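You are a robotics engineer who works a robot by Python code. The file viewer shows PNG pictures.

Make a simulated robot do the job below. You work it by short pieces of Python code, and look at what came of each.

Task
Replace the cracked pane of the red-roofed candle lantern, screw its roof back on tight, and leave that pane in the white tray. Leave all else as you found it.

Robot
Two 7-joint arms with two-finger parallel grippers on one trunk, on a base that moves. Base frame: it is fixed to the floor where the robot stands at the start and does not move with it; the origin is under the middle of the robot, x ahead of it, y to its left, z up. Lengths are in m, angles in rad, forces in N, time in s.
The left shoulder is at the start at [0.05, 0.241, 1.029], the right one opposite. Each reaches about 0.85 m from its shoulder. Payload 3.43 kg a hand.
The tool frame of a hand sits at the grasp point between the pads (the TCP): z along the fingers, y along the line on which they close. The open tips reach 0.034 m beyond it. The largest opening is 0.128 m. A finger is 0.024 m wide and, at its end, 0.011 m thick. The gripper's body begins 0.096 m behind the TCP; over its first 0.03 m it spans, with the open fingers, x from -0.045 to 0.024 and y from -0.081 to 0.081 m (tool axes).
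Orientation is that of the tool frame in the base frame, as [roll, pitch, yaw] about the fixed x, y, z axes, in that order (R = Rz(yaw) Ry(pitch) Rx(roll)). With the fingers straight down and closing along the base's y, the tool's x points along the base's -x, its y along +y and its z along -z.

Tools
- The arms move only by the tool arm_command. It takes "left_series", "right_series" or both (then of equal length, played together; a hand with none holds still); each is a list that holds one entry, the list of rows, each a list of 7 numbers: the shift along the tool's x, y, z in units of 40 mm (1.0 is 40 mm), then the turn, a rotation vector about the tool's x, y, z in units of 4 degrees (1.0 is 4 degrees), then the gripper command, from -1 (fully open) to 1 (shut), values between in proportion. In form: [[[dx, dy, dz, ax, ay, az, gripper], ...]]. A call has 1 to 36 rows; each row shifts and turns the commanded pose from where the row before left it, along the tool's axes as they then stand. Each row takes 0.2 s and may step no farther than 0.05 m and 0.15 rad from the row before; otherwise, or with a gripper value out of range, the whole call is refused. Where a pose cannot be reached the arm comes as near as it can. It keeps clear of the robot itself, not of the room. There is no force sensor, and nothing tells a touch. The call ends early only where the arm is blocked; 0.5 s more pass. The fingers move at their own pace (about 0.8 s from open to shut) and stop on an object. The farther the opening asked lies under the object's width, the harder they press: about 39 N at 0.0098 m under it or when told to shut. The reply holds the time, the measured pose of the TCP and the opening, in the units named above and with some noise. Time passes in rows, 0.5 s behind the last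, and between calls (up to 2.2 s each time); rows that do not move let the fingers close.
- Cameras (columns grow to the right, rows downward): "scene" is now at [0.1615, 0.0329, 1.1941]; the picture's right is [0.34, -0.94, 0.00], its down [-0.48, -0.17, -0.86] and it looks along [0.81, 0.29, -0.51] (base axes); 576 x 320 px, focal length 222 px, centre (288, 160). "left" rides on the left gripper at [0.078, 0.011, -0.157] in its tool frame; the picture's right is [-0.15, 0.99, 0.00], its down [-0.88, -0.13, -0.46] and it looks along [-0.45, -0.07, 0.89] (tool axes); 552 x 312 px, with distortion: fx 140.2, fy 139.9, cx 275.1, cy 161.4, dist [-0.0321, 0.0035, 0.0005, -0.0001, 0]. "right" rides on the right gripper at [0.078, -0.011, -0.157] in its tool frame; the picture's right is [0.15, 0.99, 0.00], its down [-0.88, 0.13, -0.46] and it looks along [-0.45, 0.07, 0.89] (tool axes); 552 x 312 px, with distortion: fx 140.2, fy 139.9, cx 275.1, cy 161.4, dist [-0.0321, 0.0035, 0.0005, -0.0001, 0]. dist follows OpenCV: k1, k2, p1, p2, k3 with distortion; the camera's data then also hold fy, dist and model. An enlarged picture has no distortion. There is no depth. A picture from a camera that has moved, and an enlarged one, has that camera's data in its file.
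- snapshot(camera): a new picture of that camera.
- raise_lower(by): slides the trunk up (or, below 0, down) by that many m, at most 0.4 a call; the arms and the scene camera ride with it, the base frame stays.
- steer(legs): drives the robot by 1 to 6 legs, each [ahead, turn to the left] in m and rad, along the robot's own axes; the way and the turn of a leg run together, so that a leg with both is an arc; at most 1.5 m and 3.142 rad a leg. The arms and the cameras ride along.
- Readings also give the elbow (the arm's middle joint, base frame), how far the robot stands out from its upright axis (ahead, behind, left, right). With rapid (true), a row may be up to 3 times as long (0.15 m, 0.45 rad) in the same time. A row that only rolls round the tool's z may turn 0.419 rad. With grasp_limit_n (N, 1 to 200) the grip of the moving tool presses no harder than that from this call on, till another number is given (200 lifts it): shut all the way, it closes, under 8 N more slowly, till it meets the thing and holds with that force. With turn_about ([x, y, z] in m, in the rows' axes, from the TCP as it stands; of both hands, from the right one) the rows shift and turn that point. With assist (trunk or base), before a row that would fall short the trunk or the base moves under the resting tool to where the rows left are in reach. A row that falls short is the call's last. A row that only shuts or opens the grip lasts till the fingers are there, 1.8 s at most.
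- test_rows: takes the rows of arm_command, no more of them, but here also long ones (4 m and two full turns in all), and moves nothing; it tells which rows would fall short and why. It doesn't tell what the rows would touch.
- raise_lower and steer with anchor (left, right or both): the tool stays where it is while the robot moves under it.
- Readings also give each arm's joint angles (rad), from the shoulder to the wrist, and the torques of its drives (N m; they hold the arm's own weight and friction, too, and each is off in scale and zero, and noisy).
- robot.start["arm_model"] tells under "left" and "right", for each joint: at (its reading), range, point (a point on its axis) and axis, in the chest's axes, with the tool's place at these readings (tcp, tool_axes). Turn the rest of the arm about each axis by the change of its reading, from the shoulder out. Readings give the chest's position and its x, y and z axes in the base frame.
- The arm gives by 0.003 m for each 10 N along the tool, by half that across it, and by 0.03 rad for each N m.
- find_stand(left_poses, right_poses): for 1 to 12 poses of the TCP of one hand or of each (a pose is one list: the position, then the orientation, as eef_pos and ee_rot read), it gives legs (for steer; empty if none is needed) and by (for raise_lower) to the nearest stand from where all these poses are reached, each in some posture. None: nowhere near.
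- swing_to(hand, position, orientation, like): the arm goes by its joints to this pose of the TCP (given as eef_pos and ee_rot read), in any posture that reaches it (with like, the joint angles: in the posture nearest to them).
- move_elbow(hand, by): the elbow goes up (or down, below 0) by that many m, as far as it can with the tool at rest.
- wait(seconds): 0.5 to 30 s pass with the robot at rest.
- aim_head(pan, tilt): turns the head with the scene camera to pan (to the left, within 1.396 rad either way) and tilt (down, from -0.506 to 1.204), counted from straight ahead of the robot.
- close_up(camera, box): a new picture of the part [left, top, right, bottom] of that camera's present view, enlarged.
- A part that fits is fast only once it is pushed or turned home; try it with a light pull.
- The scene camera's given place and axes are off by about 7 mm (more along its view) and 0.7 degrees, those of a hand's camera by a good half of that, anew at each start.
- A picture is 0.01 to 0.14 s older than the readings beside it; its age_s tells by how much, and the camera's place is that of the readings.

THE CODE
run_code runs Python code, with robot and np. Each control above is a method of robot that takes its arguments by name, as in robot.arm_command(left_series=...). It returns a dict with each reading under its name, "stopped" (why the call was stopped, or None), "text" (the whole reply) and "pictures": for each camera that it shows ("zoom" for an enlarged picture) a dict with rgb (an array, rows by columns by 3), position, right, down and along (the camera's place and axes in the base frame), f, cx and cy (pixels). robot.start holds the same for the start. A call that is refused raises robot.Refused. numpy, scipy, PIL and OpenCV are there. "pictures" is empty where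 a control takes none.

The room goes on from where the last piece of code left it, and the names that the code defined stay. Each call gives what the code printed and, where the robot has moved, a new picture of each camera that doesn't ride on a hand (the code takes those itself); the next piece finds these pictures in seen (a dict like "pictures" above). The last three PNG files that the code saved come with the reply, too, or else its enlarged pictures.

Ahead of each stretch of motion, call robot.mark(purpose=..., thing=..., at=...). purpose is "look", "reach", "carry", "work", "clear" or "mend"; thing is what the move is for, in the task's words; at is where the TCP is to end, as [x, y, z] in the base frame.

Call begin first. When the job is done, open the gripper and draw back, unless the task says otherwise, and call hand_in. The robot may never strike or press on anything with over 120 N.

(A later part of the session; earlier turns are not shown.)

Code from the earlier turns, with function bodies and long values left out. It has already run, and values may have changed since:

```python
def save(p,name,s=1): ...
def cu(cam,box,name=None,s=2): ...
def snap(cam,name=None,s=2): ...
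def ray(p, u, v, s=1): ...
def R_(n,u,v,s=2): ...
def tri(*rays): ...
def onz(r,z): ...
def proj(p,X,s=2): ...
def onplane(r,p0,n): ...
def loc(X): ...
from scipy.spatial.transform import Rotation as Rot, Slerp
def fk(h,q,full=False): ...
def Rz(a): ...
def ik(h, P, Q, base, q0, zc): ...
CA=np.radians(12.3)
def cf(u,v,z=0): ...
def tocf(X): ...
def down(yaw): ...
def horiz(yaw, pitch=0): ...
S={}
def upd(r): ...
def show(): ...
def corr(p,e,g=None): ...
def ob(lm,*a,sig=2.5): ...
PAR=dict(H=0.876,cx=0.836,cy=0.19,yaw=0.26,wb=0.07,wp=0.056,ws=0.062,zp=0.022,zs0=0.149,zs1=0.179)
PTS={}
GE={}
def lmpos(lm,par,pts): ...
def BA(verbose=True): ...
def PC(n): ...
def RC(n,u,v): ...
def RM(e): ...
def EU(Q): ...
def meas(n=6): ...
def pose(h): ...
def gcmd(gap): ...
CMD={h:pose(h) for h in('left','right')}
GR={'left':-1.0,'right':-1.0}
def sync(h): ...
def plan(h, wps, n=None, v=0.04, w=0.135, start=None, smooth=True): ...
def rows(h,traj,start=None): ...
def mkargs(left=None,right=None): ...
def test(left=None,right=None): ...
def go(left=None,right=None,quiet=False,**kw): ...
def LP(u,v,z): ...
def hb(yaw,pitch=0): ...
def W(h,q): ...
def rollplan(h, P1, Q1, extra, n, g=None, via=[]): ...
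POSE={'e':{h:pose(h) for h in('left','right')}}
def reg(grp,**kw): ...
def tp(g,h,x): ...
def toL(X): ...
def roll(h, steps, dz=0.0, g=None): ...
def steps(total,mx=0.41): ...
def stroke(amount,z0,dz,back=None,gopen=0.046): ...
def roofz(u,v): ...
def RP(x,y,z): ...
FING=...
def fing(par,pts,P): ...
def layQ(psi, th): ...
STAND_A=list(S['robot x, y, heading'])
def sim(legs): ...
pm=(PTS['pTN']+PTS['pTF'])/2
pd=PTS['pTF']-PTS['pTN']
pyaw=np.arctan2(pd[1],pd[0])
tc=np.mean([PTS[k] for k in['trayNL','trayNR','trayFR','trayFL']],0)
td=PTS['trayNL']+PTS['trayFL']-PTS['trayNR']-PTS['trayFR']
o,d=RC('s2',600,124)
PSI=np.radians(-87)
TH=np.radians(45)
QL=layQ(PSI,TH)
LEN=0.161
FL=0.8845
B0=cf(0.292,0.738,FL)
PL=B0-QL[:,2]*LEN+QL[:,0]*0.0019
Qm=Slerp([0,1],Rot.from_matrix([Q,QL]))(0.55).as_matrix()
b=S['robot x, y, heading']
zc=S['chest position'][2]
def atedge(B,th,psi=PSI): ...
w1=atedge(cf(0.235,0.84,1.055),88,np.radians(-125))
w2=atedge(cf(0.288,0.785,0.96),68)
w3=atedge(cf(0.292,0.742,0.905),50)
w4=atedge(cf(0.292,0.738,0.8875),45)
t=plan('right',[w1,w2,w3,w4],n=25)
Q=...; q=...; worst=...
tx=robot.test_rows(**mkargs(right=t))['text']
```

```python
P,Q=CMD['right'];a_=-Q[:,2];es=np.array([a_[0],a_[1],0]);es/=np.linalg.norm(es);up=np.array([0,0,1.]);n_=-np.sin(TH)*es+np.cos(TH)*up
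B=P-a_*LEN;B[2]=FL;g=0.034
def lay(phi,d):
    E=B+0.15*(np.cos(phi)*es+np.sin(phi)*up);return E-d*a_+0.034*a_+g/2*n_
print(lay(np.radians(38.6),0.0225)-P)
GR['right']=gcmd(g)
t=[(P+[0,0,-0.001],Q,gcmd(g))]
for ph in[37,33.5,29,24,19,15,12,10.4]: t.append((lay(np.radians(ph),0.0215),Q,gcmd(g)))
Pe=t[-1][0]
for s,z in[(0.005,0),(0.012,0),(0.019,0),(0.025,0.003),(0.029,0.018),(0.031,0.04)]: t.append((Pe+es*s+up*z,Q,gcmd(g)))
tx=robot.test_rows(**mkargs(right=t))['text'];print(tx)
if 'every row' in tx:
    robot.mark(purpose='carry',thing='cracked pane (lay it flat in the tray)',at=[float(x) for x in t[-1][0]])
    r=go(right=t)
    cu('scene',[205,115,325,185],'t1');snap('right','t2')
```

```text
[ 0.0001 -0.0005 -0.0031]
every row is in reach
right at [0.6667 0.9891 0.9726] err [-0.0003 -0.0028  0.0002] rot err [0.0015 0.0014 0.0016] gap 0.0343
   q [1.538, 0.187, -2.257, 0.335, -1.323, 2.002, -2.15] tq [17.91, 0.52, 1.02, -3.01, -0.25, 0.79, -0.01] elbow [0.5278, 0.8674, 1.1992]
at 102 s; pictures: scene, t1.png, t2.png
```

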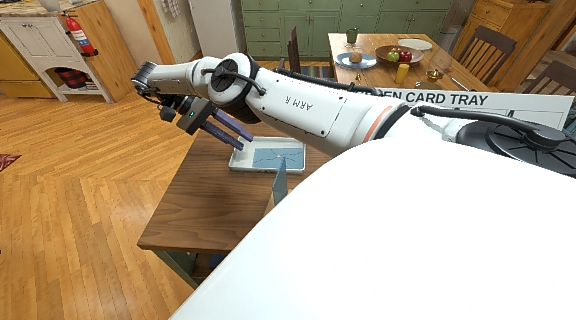

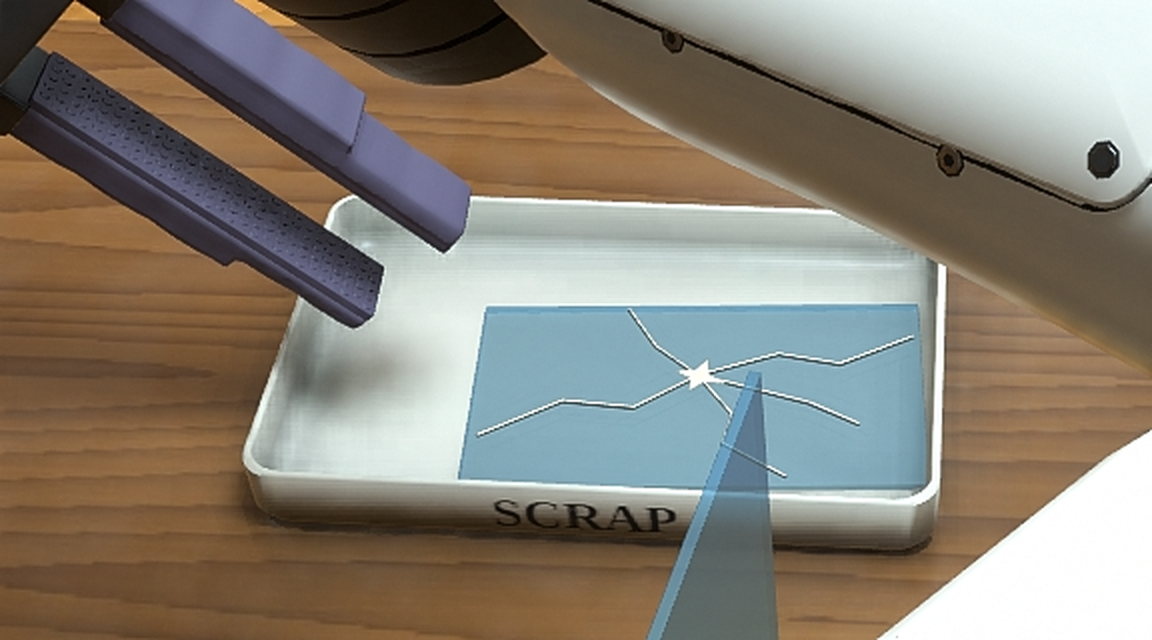

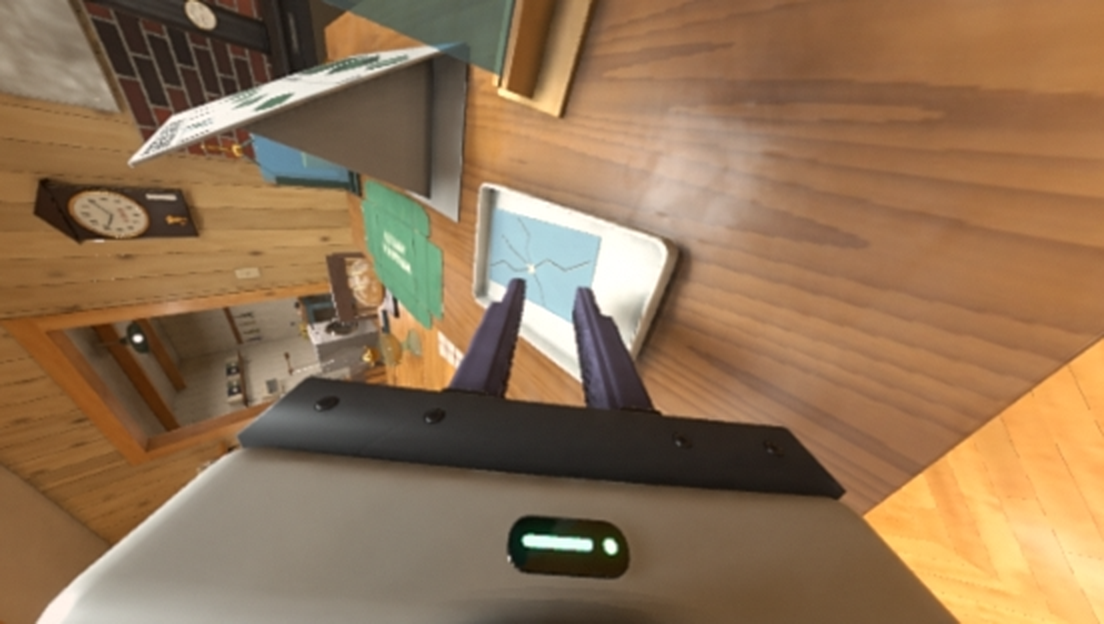

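```python
QS=down(pyaw)
PS=pm+[0,0,0.034-0.0234]
t=plan('right',[(cf(0.27,0.89,1.06),layQ(np.radians(-90),np.radians(62))),(cf(0.17,0.83,1.115),layQ(np.radians(-97),np.radians(82))),(PS+[0,0,0.045],QS,gcmd(0.024))],n=11)
q=np.array(S['right_joint angles']);low=9
for P,Q,g in t:
    q,e,el=ik('right',P,Q,b,q,zc);print(tocf(P+Q[:,2]*.034).round(3),q.round(2),round(e,3),tocf(el).round(2))
    if tocf(el)[1]<0.74: low=min(low,el[2])
tx=robot.test_rows(**mkargs(right=t))['text'];print(tx,low)
if 'every row' in tx and low>1.265:
    robot.mark(purpose='reach',thing='spare pane',at=[float(x) for x in PS])
    r=go(right=t)
    POSE['u']={h:pose(h) for h in('left','right')}
    cu('right',[225,80,335,175],'u1');cu('scene',[235,130,325,200],'u2')
```

```text
[0.281 0.888 0.965] [ 1.63  0.27 -2.23  0.52 -1.29  1.98 -2.05] 0.0 [0.14 0.81 1.23]
[0.278 0.884 0.997] [ 1.78  0.43 -2.19  0.81 -1.26  1.94 -1.91] 0.0 [0.17 0.77 1.27]
[0.273 0.877 1.022] [ 1.89  0.55 -2.16  1.01 -1.24  1.9  -1.82] 0.0 [0.19 0.73 1.3 ]
[0.264 0.869 1.04 ] [ 1.98  0.67 -2.13  1.18 -1.23  1.87 -1.72] 0.0 [0.2  0.69 1.32]
[0.243 0.858 1.057] [ 2.08  0.78 -2.11  1.38 -1.21  1.84 -1.6 ] 0.0 [0.21 0.65 1.33]
[0.214 0.846 1.072] [ 2.16  0.88 -2.08  1.58 -1.18  1.81 -1.45] 0.0 [0.21 0.62 1.33]
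[0.184 0.833 1.08 ] [ 2.23  0.99 -2.05  1.77 -1.17  1.77 -1.32] 0.0 [0.21 0.58 1.33]
[0.159 0.819 1.081] [ 2.29  1.08 -2.03  1.94 -1.17  1.74 -1.2 ] 0.0 [0.21 0.56 1.33]
[0.135 0.802 1.077] [ 2.33  1.16 -2.02  2.09 -1.17  1.71 -1.09] 0.0 [0.21 0.53 1.32]
[0.111 0.785 1.069] [ 2.36  1.24 -2.01  2.24 -1.18  1.69 -0.98] 0.0 [0.21 0.51 1.3 ]
[0.098 0.776 1.063] [ 2.37  1.28 -2.01  2.32 -1.19  1.67 -0.93] 0.0 [0.21 0.5  1.3 ]
every row is in reach 1.295412984103608
right at [0.5157 0.8156 1.0971] err [-0.0023 -0.0032  0.0002] rot err [ 0.0056 -0.0019 -0.0024] gap 0.0243
   q [2.3, 1.299, -1.92, 2.33, -1.192, 1.696, -0.918] tq [6.61, -4.38, 4.91, -2.16, 0.09, -0.04, -0.05] elbow [0.6885, 0.5718, 1.2876]
at 105 s; pictures: scene, u1.png, u2.png
```

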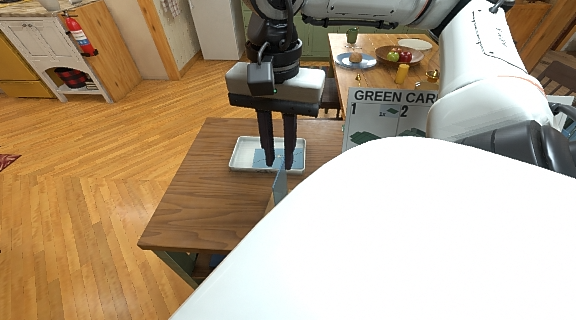

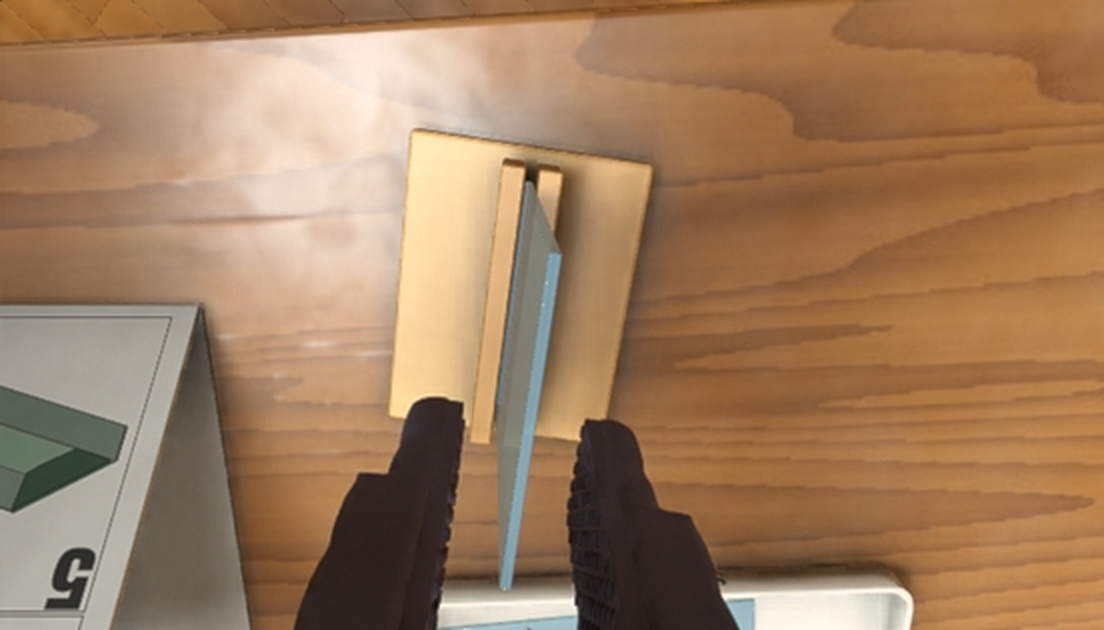

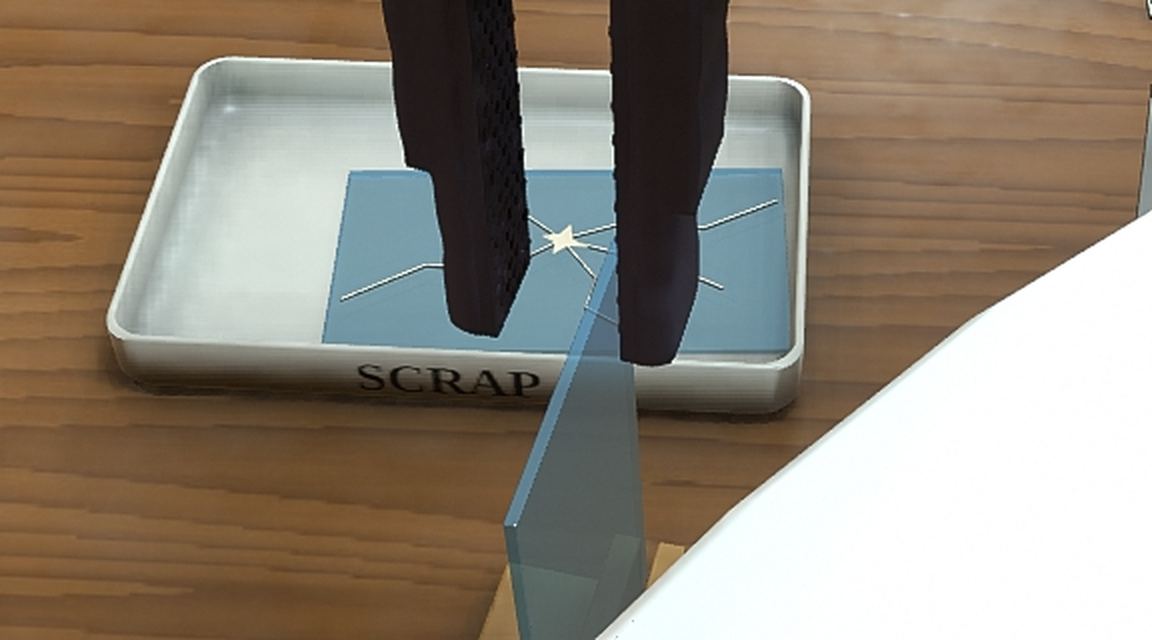

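```python
reg('u',u1='right',u2='scene')
ob('pTN',('u1',555,254),('u2',511,525),sig=2);ob('pTF',('u1',505,588),sig=2);ob('hNR',('u1',411,128));ob('hNL',('u1',653,165));ob('hFR',('u1',388,414))
ob('trayNL',('u2',110,327),sig=5);ob('trayNR',('u2',799,356),sig=4);ob('trayFR',('u2',806,81),sig=4)
FING+=[('u1','u','right',(1,-1,.01215),(464,402)),('u1','u','right',(1,1,.01215),(585,420))]
BA()
pm=(PTS['pTN']+PTS['pTF'])/2;pd=PTS['pTF']-PTS['pTN'];pyaw=np.arctan2(pd[1],pd[0]);print(pm,pyaw,np.linalg.norm(pd),pd)
ex=pd/np.linalg.norm(pd);ey=np.array([-np.sin(pyaw),np.cos(pyaw),0])
for nm,uv in[('near edge low',(529,182)),('slot L',(526,164)),('slot R',(539,167))]:
    X=onplane(RC('u1',*uv),PTS['pTN']-ex*(0 if 'near' in nm else 0.011),ex);print(nm,(X-pm)@ey,X[2])
print('tcp rel',(pose('right')[0]-pm)@ex,(pose('right')[0]-pm)@ey)
```

```text
cost 44.89194837283499 {'H': (0.8806, 0.0009), 'cx': (0.8298, 0.0004), 'cy': (0.1944, 0.0003), 'yaw': (0.246, 0.0024), 'wb': (0.0695, 0.0004), 'wp': (0.0557, 0.0002), 'ws': (0.0618, 0.0002), 'zp': (0.0218, 0.0007), 'zs0': (0.1488, 0.0007), 'zs1': (0.1788, 0.0007), 'pad': (0.0009, 0.0002), 'tipz': (0.0339, 0.0006), 'zpt': (0.1559, 0.0011), 'zst': (0.2474, 0.0015)}
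{'scene': array([ 0.0011,  0.0026, -0.0059,  0.0074, -0.0125,  0.0066]), 'left': array([ 0.0011,  0.0027, -0.0005, -0.003 ,  0.0013,  0.0023]), 'right': array([ 0.0007,  0.0008,  0.0053,  0.0035, -0.0027,  0.0057])}
  big ('b2', 'hNR', 524, 560, 2.5) [0.5883 6.6378]
  big ('b3', 'hNR', 402, 186, 2.5) [4.965  2.8621]
  big ('m5', 'ptR', 986, 444, 3) [-0.6793  7.7042]
[0.5174 0.8187 1.0414] 0.025631608528491442 0.08558274705528751 [ 0.0856  0.0022 -0.    ]
near edge low -0.0038291495476661564 0.8940723469015222
slot L -0.007182535607810786 0.9596536424490283
slot R -0.003402083370584321 0.9633234980444361
tcp rel -0.0017823113707662122 -0.003048295869070287
at 105 s; pictures: none, as the robot has not moved
```

```python
QS=down(pyaw);PS=pm+[0,0,0.0106]-ey*0.0015+ex*0.001
r=go(right=plan('right',[(PS,QS,gcmd(0.02))],n=4))
d=pose('right')[0]-pm;print(d@ex,d@ey,d[2])
if abs(d@ey+0.0031)<0.0022:
    r=go(right=[(PS,QS,1.0)])
    NEWGRIP=pose('right');d=NEWGRIP[0]-pm;print(d@ex,d@ey,d[2])
    cu('right',[225,80,335,175],'v1')
    robot.mark(purpose='carry',thing='spare pane',at=[float(x) for x in PS+[0,0,0.06]])
    r=go(right=plan('right',[(PS+[0,0,0.06],QS)],n=6))
    cu('right',[225,80,335,175],'v2');cu('scene',[235,130,325,200],'v3')
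```

```text
right at [0.5183 0.8151 1.0521] err [-0.0001 -0.0021  0.0001] rot err [ 0.0026  0.0011 -0.002 ] gap 0.0204
   q [2.192, 1.335, -1.972, 2.382, -1.328, 1.609, -0.918] tq [7.14, -3.81, 4.95, -1.43, 0.11, 0.0, 0.04] elbow [0.6892, 0.5669, 1.2673]
0.0008103686292644684 -0.0036147665185473406 0.010690700123211938
right at [0.5182 0.8154 1.0522] err [-0.0002 -0.0018  0.0002] rot err [ 0.0016 -0.001  -0.002 ] gap 0.0025
   q [2.192, 1.33, -1.972, 2.379, -1.325, 1.611, -0.918] tq [6.76, -4.17, 4.85, -1.42, 0.06, -0.09, 0.0] elbow [0.6865, 0.5705, 1.2726]
0.0007180760102927266 -0.0033123021798508083 0.010790700123211927
right at [0.5192 0.8135 1.1123] err [ 0.0008 -0.0037  0.0003] rot err [ 0.0016  0.001  -0.002 ] gap 0.0025
   q [2.327, 1.297, -1.895, 2.309, -1.15, 1.737, -0.927] tq [7.2, -4.54, 5.07, -2.09, 0.0, -0.05, -0.02] elbow [0.6865, 0.5708, 1.2896]
at 110 s; pictures: scene, v1.png, v2.png, v3.png
```

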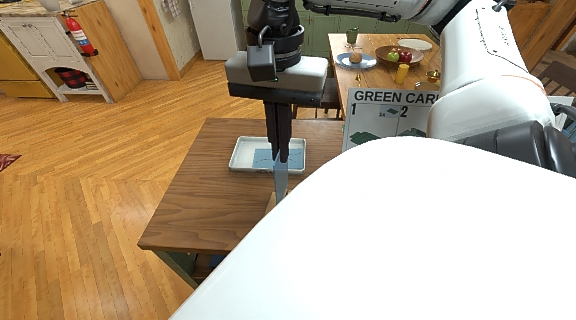

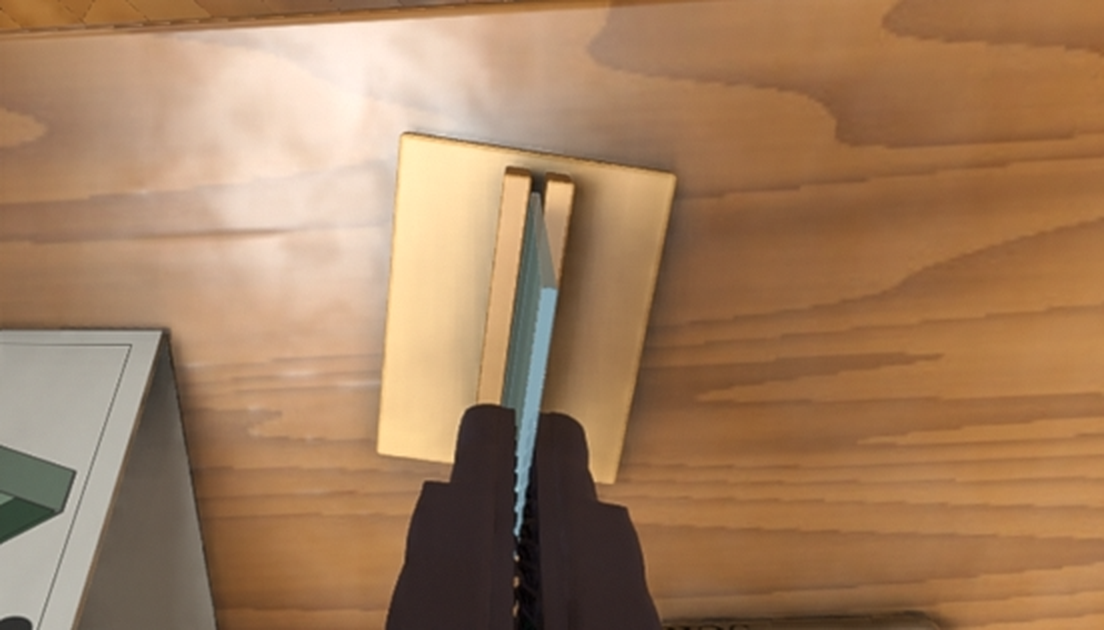

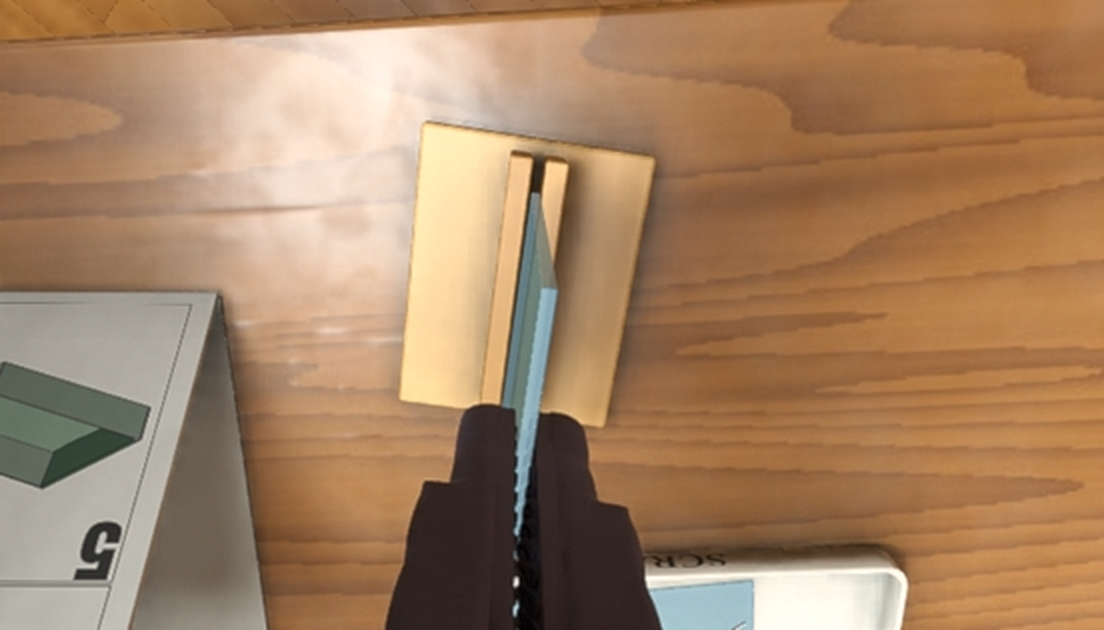

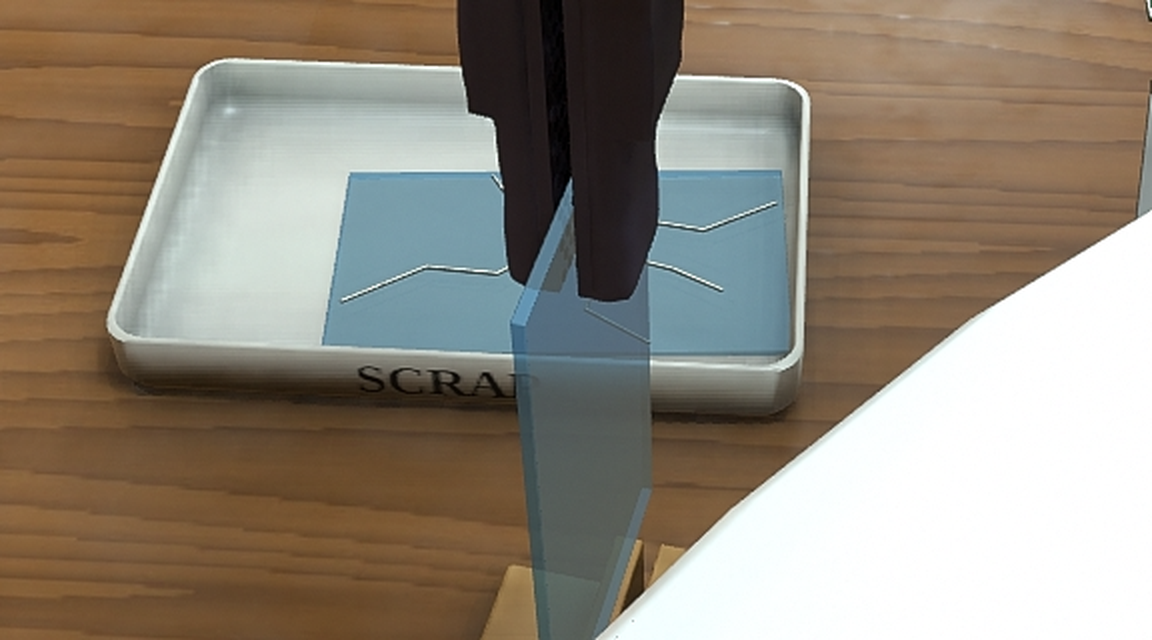

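```python
hd=S['robot x, y, heading'][2]
Pc=RP(0.335,-0.235,1.265)
t=plan('right',[(Pc,QS)],n=7)
test(right=t)
robot.mark(purpose='carry',thing='spare pane to the lantern',at=[float(x) for x in LP(-0.05,0,0.33)])
r=go(right=t)
from scipy.optimize import fsolve
def endp(legs):
    b=np.array(S['robot x, y, heading'],float)
    for d,a in legs:
        ch=d*(np.sinc(a/2/np.pi));b[:2]+=ch*np.array([np.cos(b[2]+a/2),np.sin(b[2]+a/2)]);b[2]+=a
    return b
x=fsolve(lambda x:endp([[-0.15,x[0]],[x[1],0],[0,x[2]]])-STAND_A,[0.65,-0.44,-1.39])
legs=[[-0.15,float(x[0])],[float(x[1]),0],[0,float(x[2])]];print(legs);sim(legs)
r=upd(robot.steer(legs=legs))
r=upd(robot.aim_head(pan=-0.3,tilt=0.68));print(r['text'])
```

```text
right_series 7 max step 0.02771333872737372 0.0
every row is in reach
right at [0.4767 0.8638 1.2638] err [ 0.0008 -0.0028 -0.0012] rot err [ 0.0016 -0.001  -0.002 ] gap 0.0025
   q [2.484, 0.894, -1.744, 1.868, -0.852, 1.911, -0.89] tq [8.29, -3.21, 4.43, -3.93, 0.0, -0.11, -0.04] elbow [0.6436, 0.6396, 1.3889]
[[-0.15, 0.666247090578606], [-0.4355802259741153, 0], [0, -1.393247090578606]]
  -> [-0.3425  0.5285] 96.11777208606333
  -> [-0.2961  0.0954] 96.11777208606333
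  -> [-0.2961  0.0954] 16.29059397702807
time_s: 120.8
left_eef_pos: [0.586, 0.6, 1.3048]
left_ee_rot: [-3.124, 1.465, -2.692]
left_finger_gap: 0.0463
left_joint angles: [2.51, 1.506, -2.084, 2.354, 0.7, -0.899, 1.148]
left_joint torques: [7.31, -5.71, 6.32, -1.92, -1.15, 0.51, -0.03]
left_elbow: [0.0985, 0.5962, 1.2449]
right_eef_pos: [0.6843, 0.0159, 1.2632]
right_ee_rot: [3.141, -0.002, 2.422]
right_finger_gap: 0.0025
right_joint angles: [2.48, 0.895, -1.74, 1.869, -0.852, 1.913, -0.887]
right_joint torques: [8.74, -3.68, 4.67, -3.66, 0.08, -0.02, 0.0]
right_elbow: [0.6574, -0.2608, 1.3867]
trunk travel left (down, up): [-0.394, 0.007]
robot x, y, heading: [0.2794, 0.0738, 0.478]
stands out: [0.55, 0.28, 0.613, 0.536]
chest position: [0.282, 0.0721, 1.2221]
chest axes: [[0.8872, 0.4613, -0.0002], [-0.4613, 0.8872, -0.0001], [0.0001, 0.0001, 1.0]]
head pan, tilt: [-0.3, 0.679]
at 121 s; pictures: scene
```

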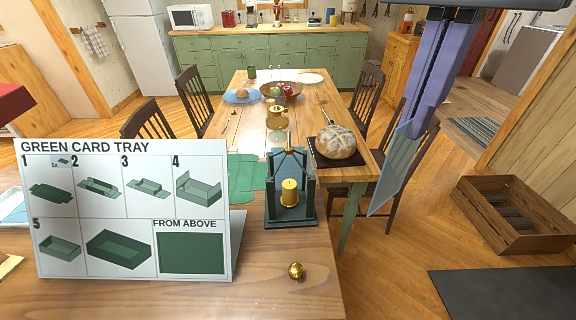

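```python
sync('right');sync('left')
LY=PAR['yaw'];QP=down(LY-np.pi/2)
t=plan('right',[(LP(-0.105,-0.025,0.352),QP@Rz(-0.12)),(LP(-0.056,-0.001,0.336),QP),(LP(-0.05,-0.0007,0.3245),QP)],n=10)
t=t[:-1]+[(LP(-0.0505,-0.0007,0.329),QP,1.0),t[-1]]
for P,Q,g in t: print(toL(P+Q[:,2]*0.161))
test(right=t)
r=go(right=t);print(toL(pose('right')[0]))
POSE['w']={h:pose(h) for h in('left','right')}
cu('right',[255,92,315,126],'w1');cu('scene',[258,150,326,188],'w2');cu('right',[225,70,345,138],'w3')
```

```text
[-0.1804 -0.1253  0.2196]
[-0.1701 -0.1029  0.2152]
[-0.1577 -0.0826  0.2105]
[-0.1439 -0.0643  0.2053]
[-0.1291 -0.0477  0.1999]
[-0.1137 -0.0327  0.1942]
[-0.0969 -0.019   0.1886]
[-0.0741 -0.0068  0.1832]
[-0.0554 -0.0009  0.1744]
[-0.0505 -0.0007  0.168 ]
[-0.05   -0.0007  0.1635]
right_series 11 max step 0.026403088949096553 0.08009812696937907
every row is in reach
right at [0.7832 0.1823 1.2052] err [0.0017 0.0008 0.0001] rot err [0.0013 0.003  0.0022] gap 0.0025
   q [2.236, 0.4, -1.918, 1.316, -0.969, 1.672, -0.499] tq [14.66, 0.71, 5.2, -3.19, 0.11, -0.05, 0.01] elbow [0.6913, -0.105, 1.3994]
[-0.0481 -0.0004  0.3246]
at 123 s; pictures: scene, w1.png, w2.png, w3.png
```

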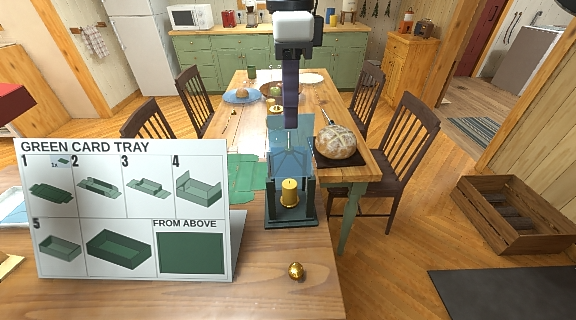

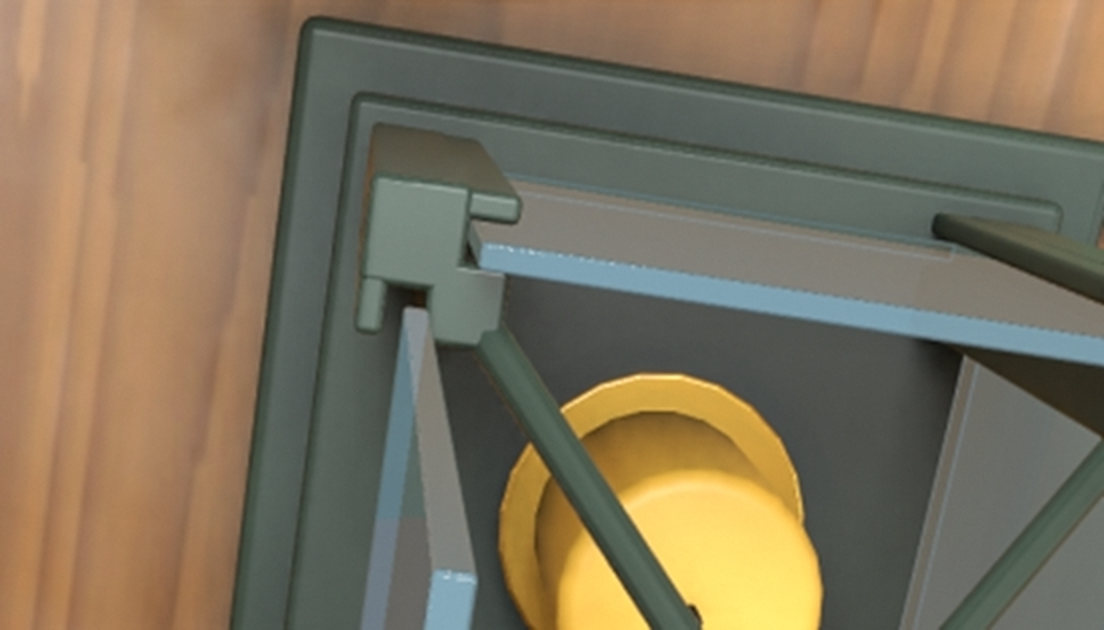

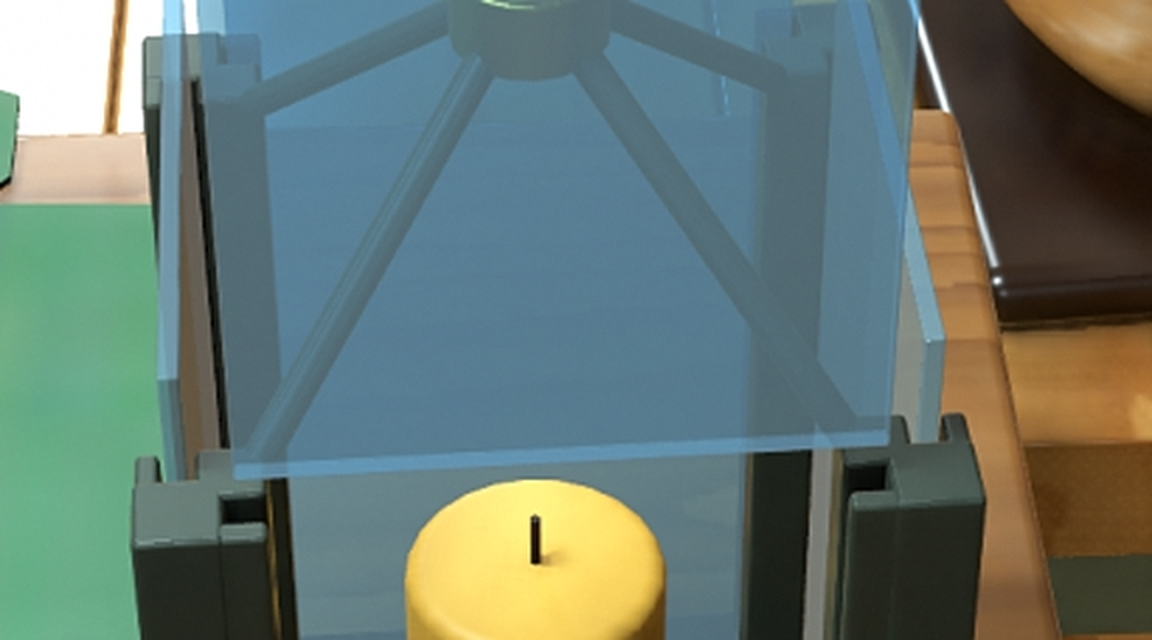

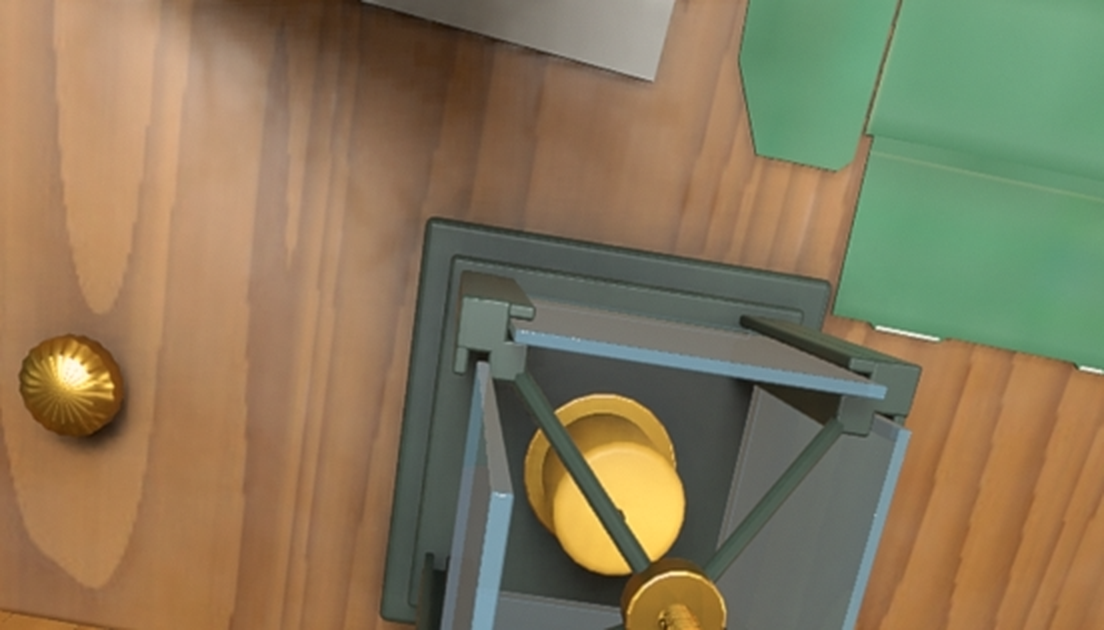

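```python
reg('w',w1='right',w3='right',w2='scene')
ob('ptL',('w1',372,178),('w2',132,548),sig=3);ob('ptR',('w2',986,500),sig=4);ob('ptLb',('w3',921,365),('w2',143,37),sig=3)
ob('postL',('w1',371,124),sig=4);ob('signFoot',('w3',654,81))
ob('gLo',('m3',419,339),('w1',387,284),('w2',221,525),('m5',243,468),sig=2.5)
ob('gLi',('m3',467,345),('w1',432,289),('w2',219,498),('m5',240,441),sig=2.5)
ob('nBLo',('w1',405,307),('w2',234,479),sig=2);ob('nBLi',('w1',427,310),('w2',233,465),sig=2)
BA(False)
for k in['gLo','gLi','nBLo','nBLi']: print(k,toL(PTS[k]))
eu=Rz(PAR['yaw'])[:,0];ev=Rz(PAR['yaw'])[:,1]
zb=PTS['nBLo'][2]
print('pane BR outer',toL(onz(RC('w2',886,444),zb)))
zt=PTS['gLo'][2]
print('groove R',toL(onz(RC('w2',888,492),zt)),toL(onz(RC('w2',886,462),zt)))
P,Q=pose('right');print('tcp',toL(P),'pred bottom centre',toL(P+Q@[0.0007,0,0.161]),'yaw err',np.arctan2(Q[1,1],Q[0,1])-PAR['yaw'],GE['rightw'],GE['scenew'])
```

```text
gLo [-0.0526  0.0442  0.1555]
gLi [-0.0474  0.0444  0.1557]
nBLo [-0.0502  0.0424  0.1615]
nBLi [-0.0476  0.0425  0.1615]
pane BR outer [-0.0501 -0.0431  0.1615]
groove R [-0.0529 -0.0433  0.1555] [-0.0472 -0.0438  0.1555]
tcp [-0.048  -0.0003  0.3245] pred bottom centre [-0.0485  0.0007  0.1636] yaw err 0.0011268238477100678 [ 0.0004 -0.     -0.0002  0.0005  0.0006  0.0007] [-0.0002 -0.0002  0.0001  0.0004 -0.      0.0004]
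at 123 s; pictures: none, as the robot has not moved
```

```python
P0,Q0=pose('right');BOT=(PTS['nBLo']+PTS['nBLi'])/2-ev*0.0428;BOTt=Q0.T@(BOT-P0);print(BOTt)
def bot(): P,Q=pose('right');return toL(P+Q@BOTt)
robot.mark(purpose='work',thing='spare pane (slide into the grooves)',at=[float(x) for x in LP(-0.05,0,0.184)])
P,Q=CMD['right']
r=go(right=[(P-eu*0.0008+ev*0.0005+[0,0,-0.0035],Q,1.0)]);print(bot())
cu('right',[255,92,315,126],'w4');cu('scene',[258,150,326,188],'w5')
```

```text
[-0.0003 -0.0005  0.1631]
right at [0.783  0.1819 1.2017] err [0.0024 0.0001 0.0001] rot err [0.0032 0.0035 0.0002] gap 0.0025
   q [2.232, 0.403, -1.918, 1.325, -0.972, 1.665, -0.496] tq [13.86, -0.28, 5.2, -3.91, 0.09, 0.01, -0.01] elbow [0.6945, -0.104, 1.4006]
[-0.0492 -0.0004  0.158 ]
at 124 s; pictures: scene, w4.png, w5.png
```

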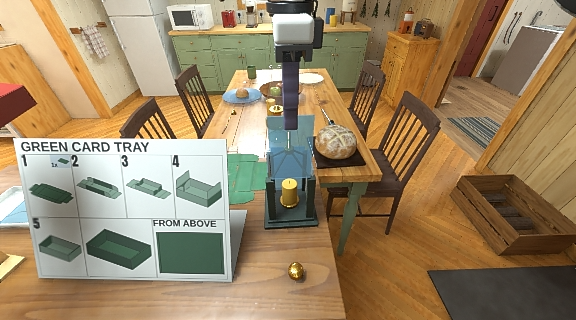

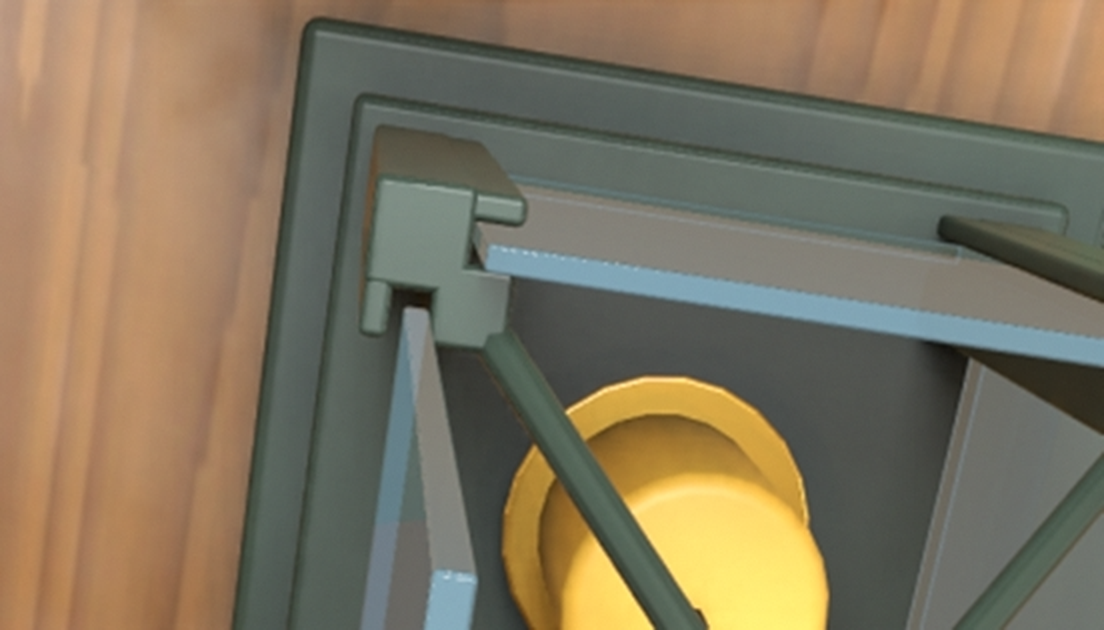

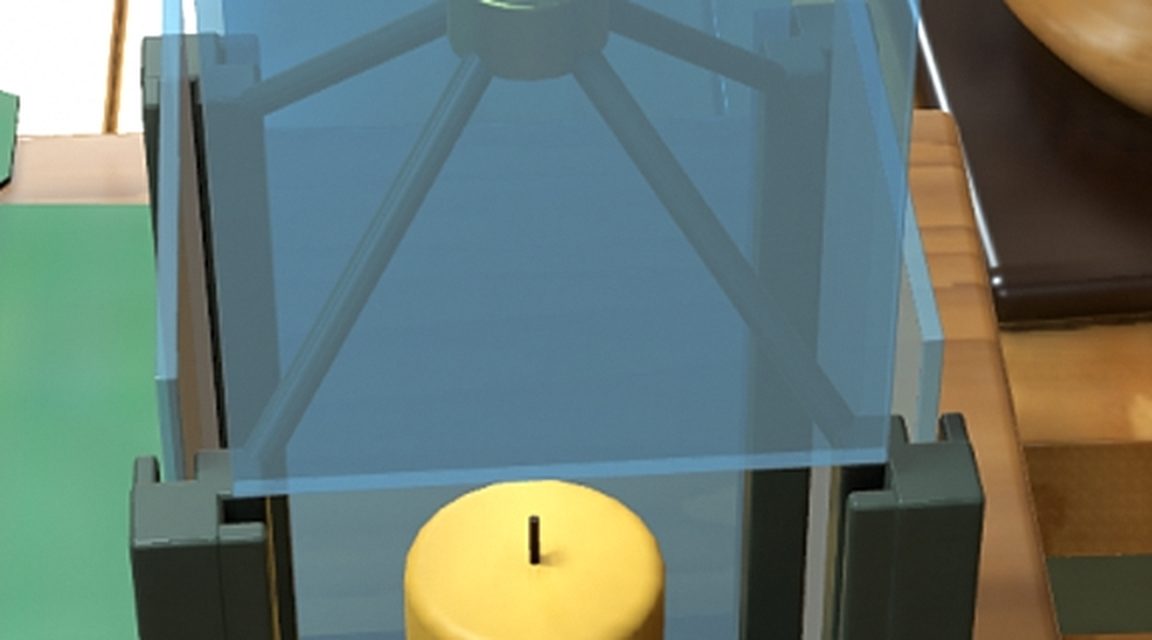

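```python
P,Q=CMD['right'];P1=P-eu*0.0006+ev*0.0006
r=go(right=[(P1+[0,0,-0.0008],Q,1.0),(P1+[0,0,-0.0025],Q,1.0),(P1+[0,0,-0.005],Q,1.0),(P1+[0,0,-0.008],Q,1.0),(P1+[0,0,-0.011],Q,1.0)]);print(bot())
cu('right',[255,92,315,126],'w4');cu('scene',[258,150,326,188],'w5')
```

```text
right at [0.78   0.1805 1.1906] err [ 0.0002 -0.0018 -0.    ] rot err [0.0028 0.0054 0.0022] gap 0.0025
   q [2.22, 0.412, -1.922, 1.353, -0.983, 1.644, -0.483] tq [14.14, -0.43, 5.19, -3.41, 0.07, -0.05, 0.0] elbow [0.6957, -0.1021, 1.3929]
[-0.0528 -0.001   0.1469]
at 125 s; pictures: scene, w4.png, w5.png
```

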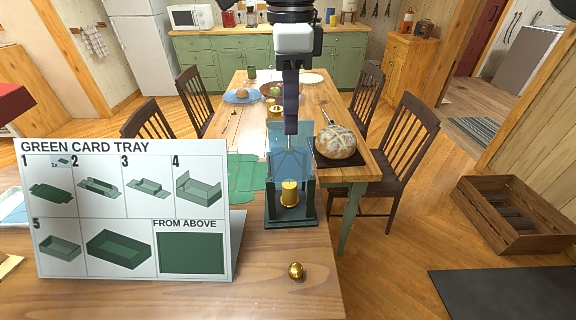

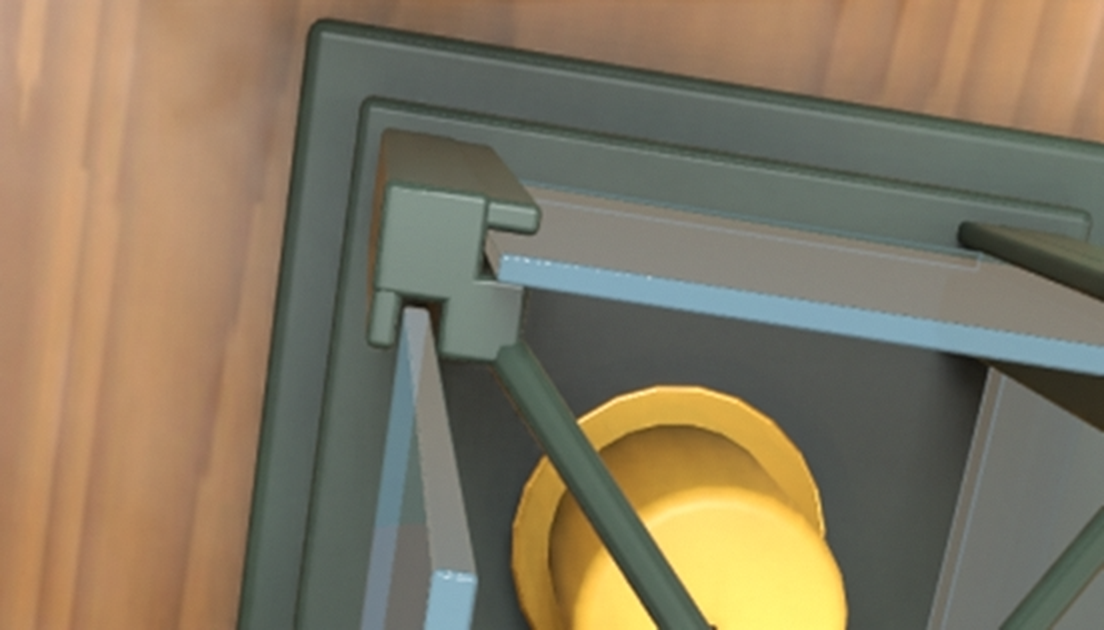

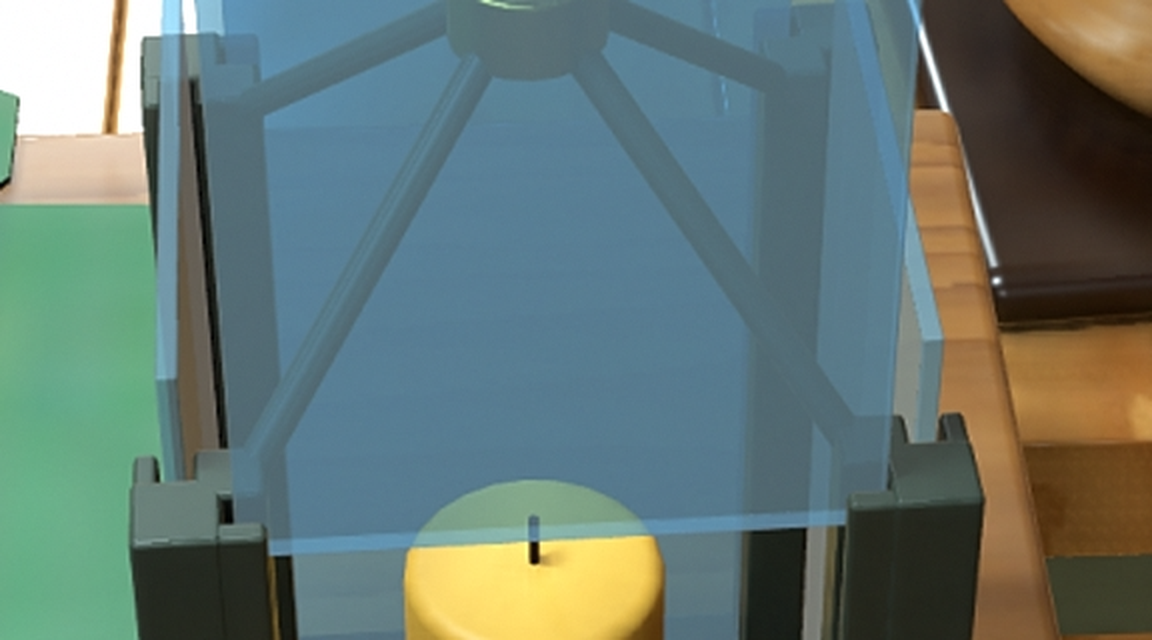

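```python
P,Q=CMD['right'];P1=P+eu*0.0008+ev*0.0005
t=plan('right',[(P1+[0,0,-0.02],Q),(P1+[0,0,-0.118],Q)],n=12,smooth=False)+[(P1+[0,0,-0.122],Q,1.0),(P1+[0,0,-0.1255],Q,1.0)]
r=go(right=t);print(bot())
cu('right',[245,105,325,151],'w4');cu('scene',[258,150,326,188],'w5');cu('scene',[250,190,330,235],'w6')
```

```text
right at [0.7823 0.1816 1.0645] err [ 0.0018 -0.0013 -0.0006] rot err [0.0032 0.0035 0.0022] gap 0.0025
   q [2.061, 0.459, -2.023, 1.545, -1.117, 1.381, -0.398] tq [14.74, 0.79, 6.01, -2.81, 0.04, -0.07, 0.01] elbow [0.7209, -0.1093, 1.3496]
[-0.05   -0.0005  0.0208]
at 128 s; pictures: scene, w4.png, w5.png, w6.png
```

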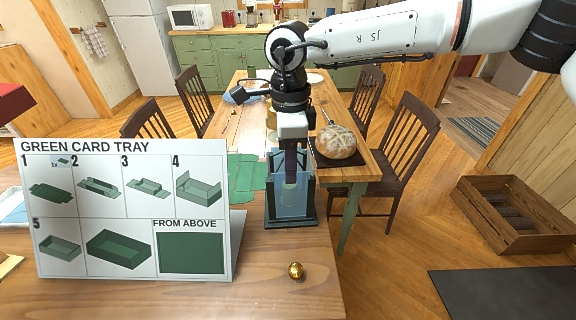

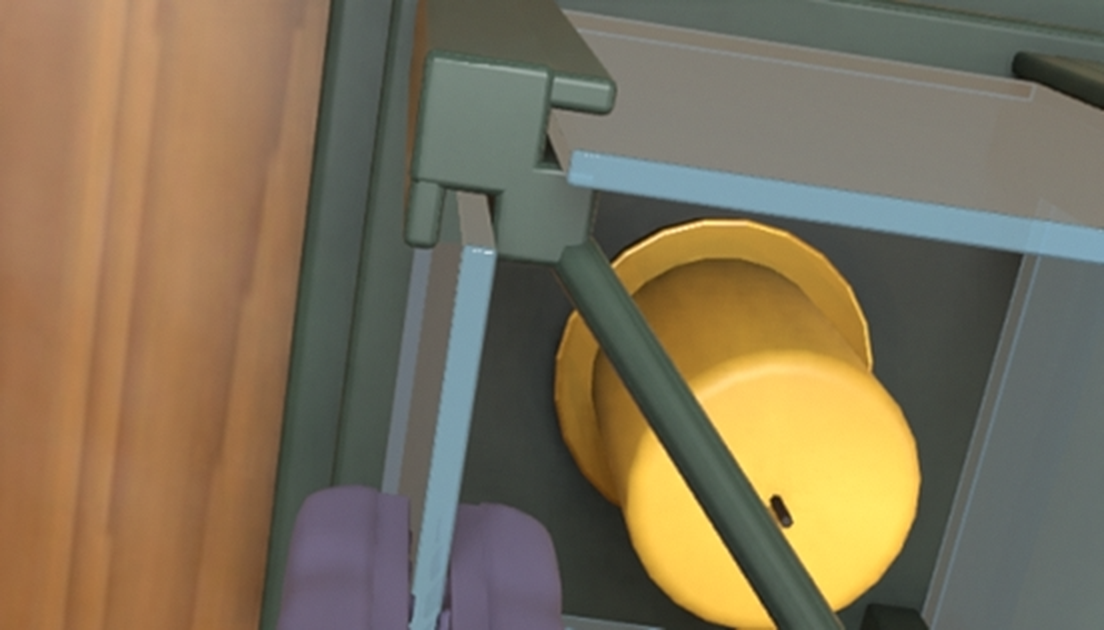

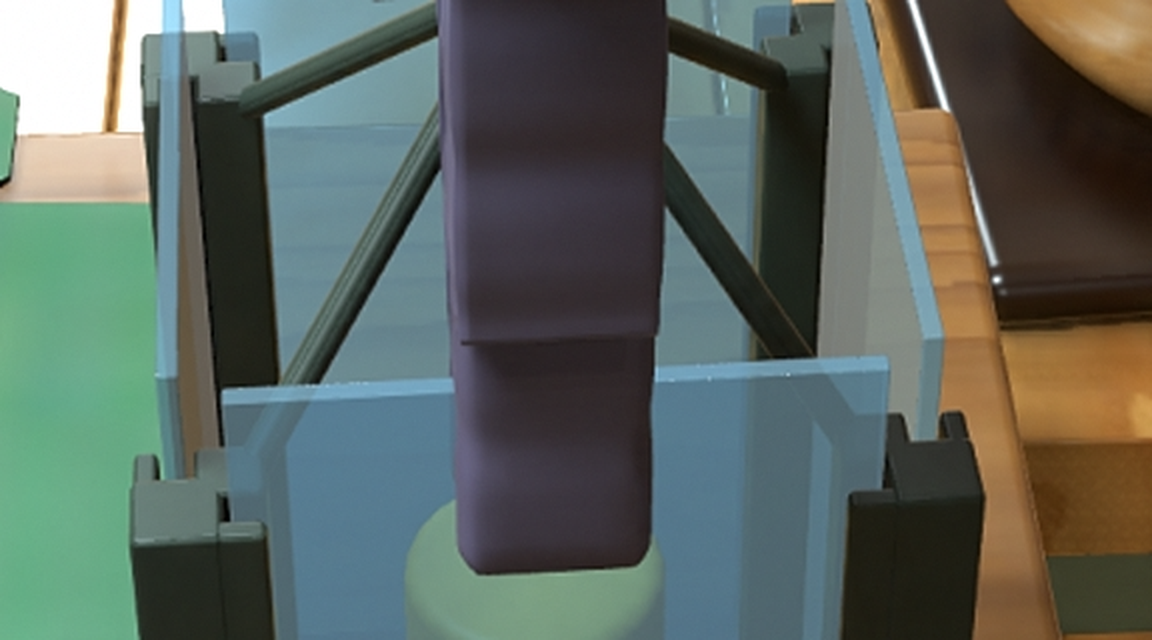

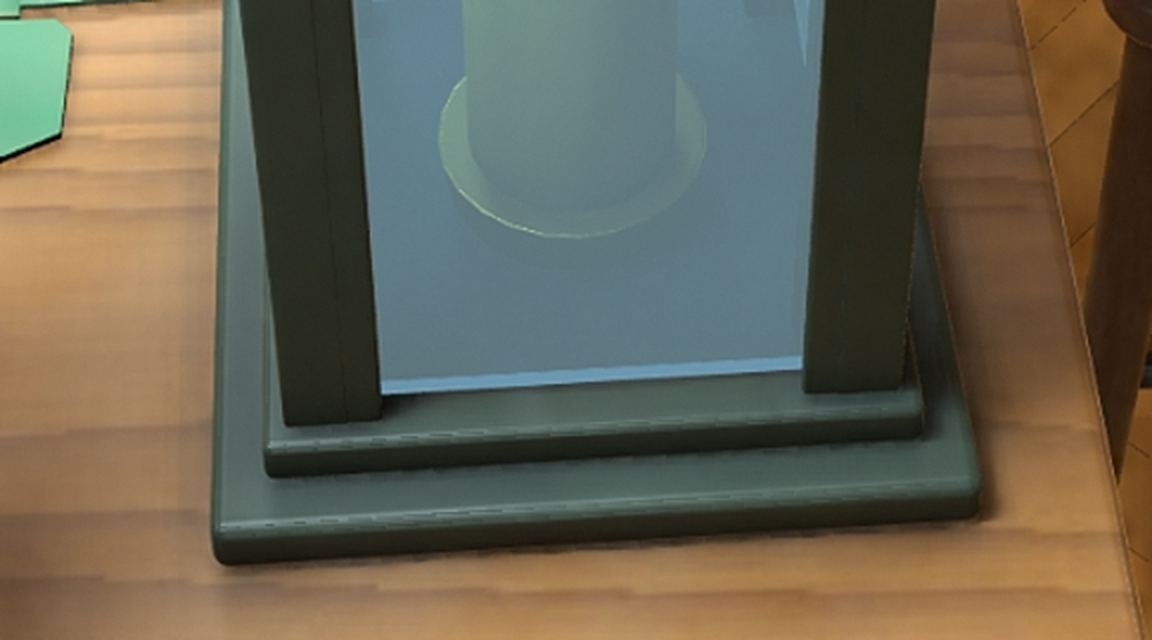

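```python
reg('x',w4='right',w5='scene',w6='scene')
ob('ptL',('w4',427,51),('w5',130,545),sig=3);ob('ptR',('w5',985,498),sig=4);ob('gLo',('w4',444,186),('w5',219,523));ob('gLi',('w4',498,193));ob('postL',('w6',283,427),sig=3);ob('postR',('w6',902,391),sig=3)
ob('newTL',('w4',464,247),('w5',222,405),sig=2)
BA(False)
print(toL(PTS['newTL']),toL(PTS['oldL']))
eu=Rz(PAR['yaw'])[:,0]
print('bottom',toL(onplane(RC('w6',590,382),LP(-0.0512,0,0),eu)),'old bottom',toL(onplane(RC('d2',590,466),LP(-0.0515,0,0),eu)))
```

```text
[-0.0508  0.0427  0.1747] [-0.0513  0.0431  0.1727]
bottom [-0.0512  0.0003  0.0235] old bottom [-0.0515 -0.0004  0.0207]
at 128 s; pictures: none, as the robot has not moved
```

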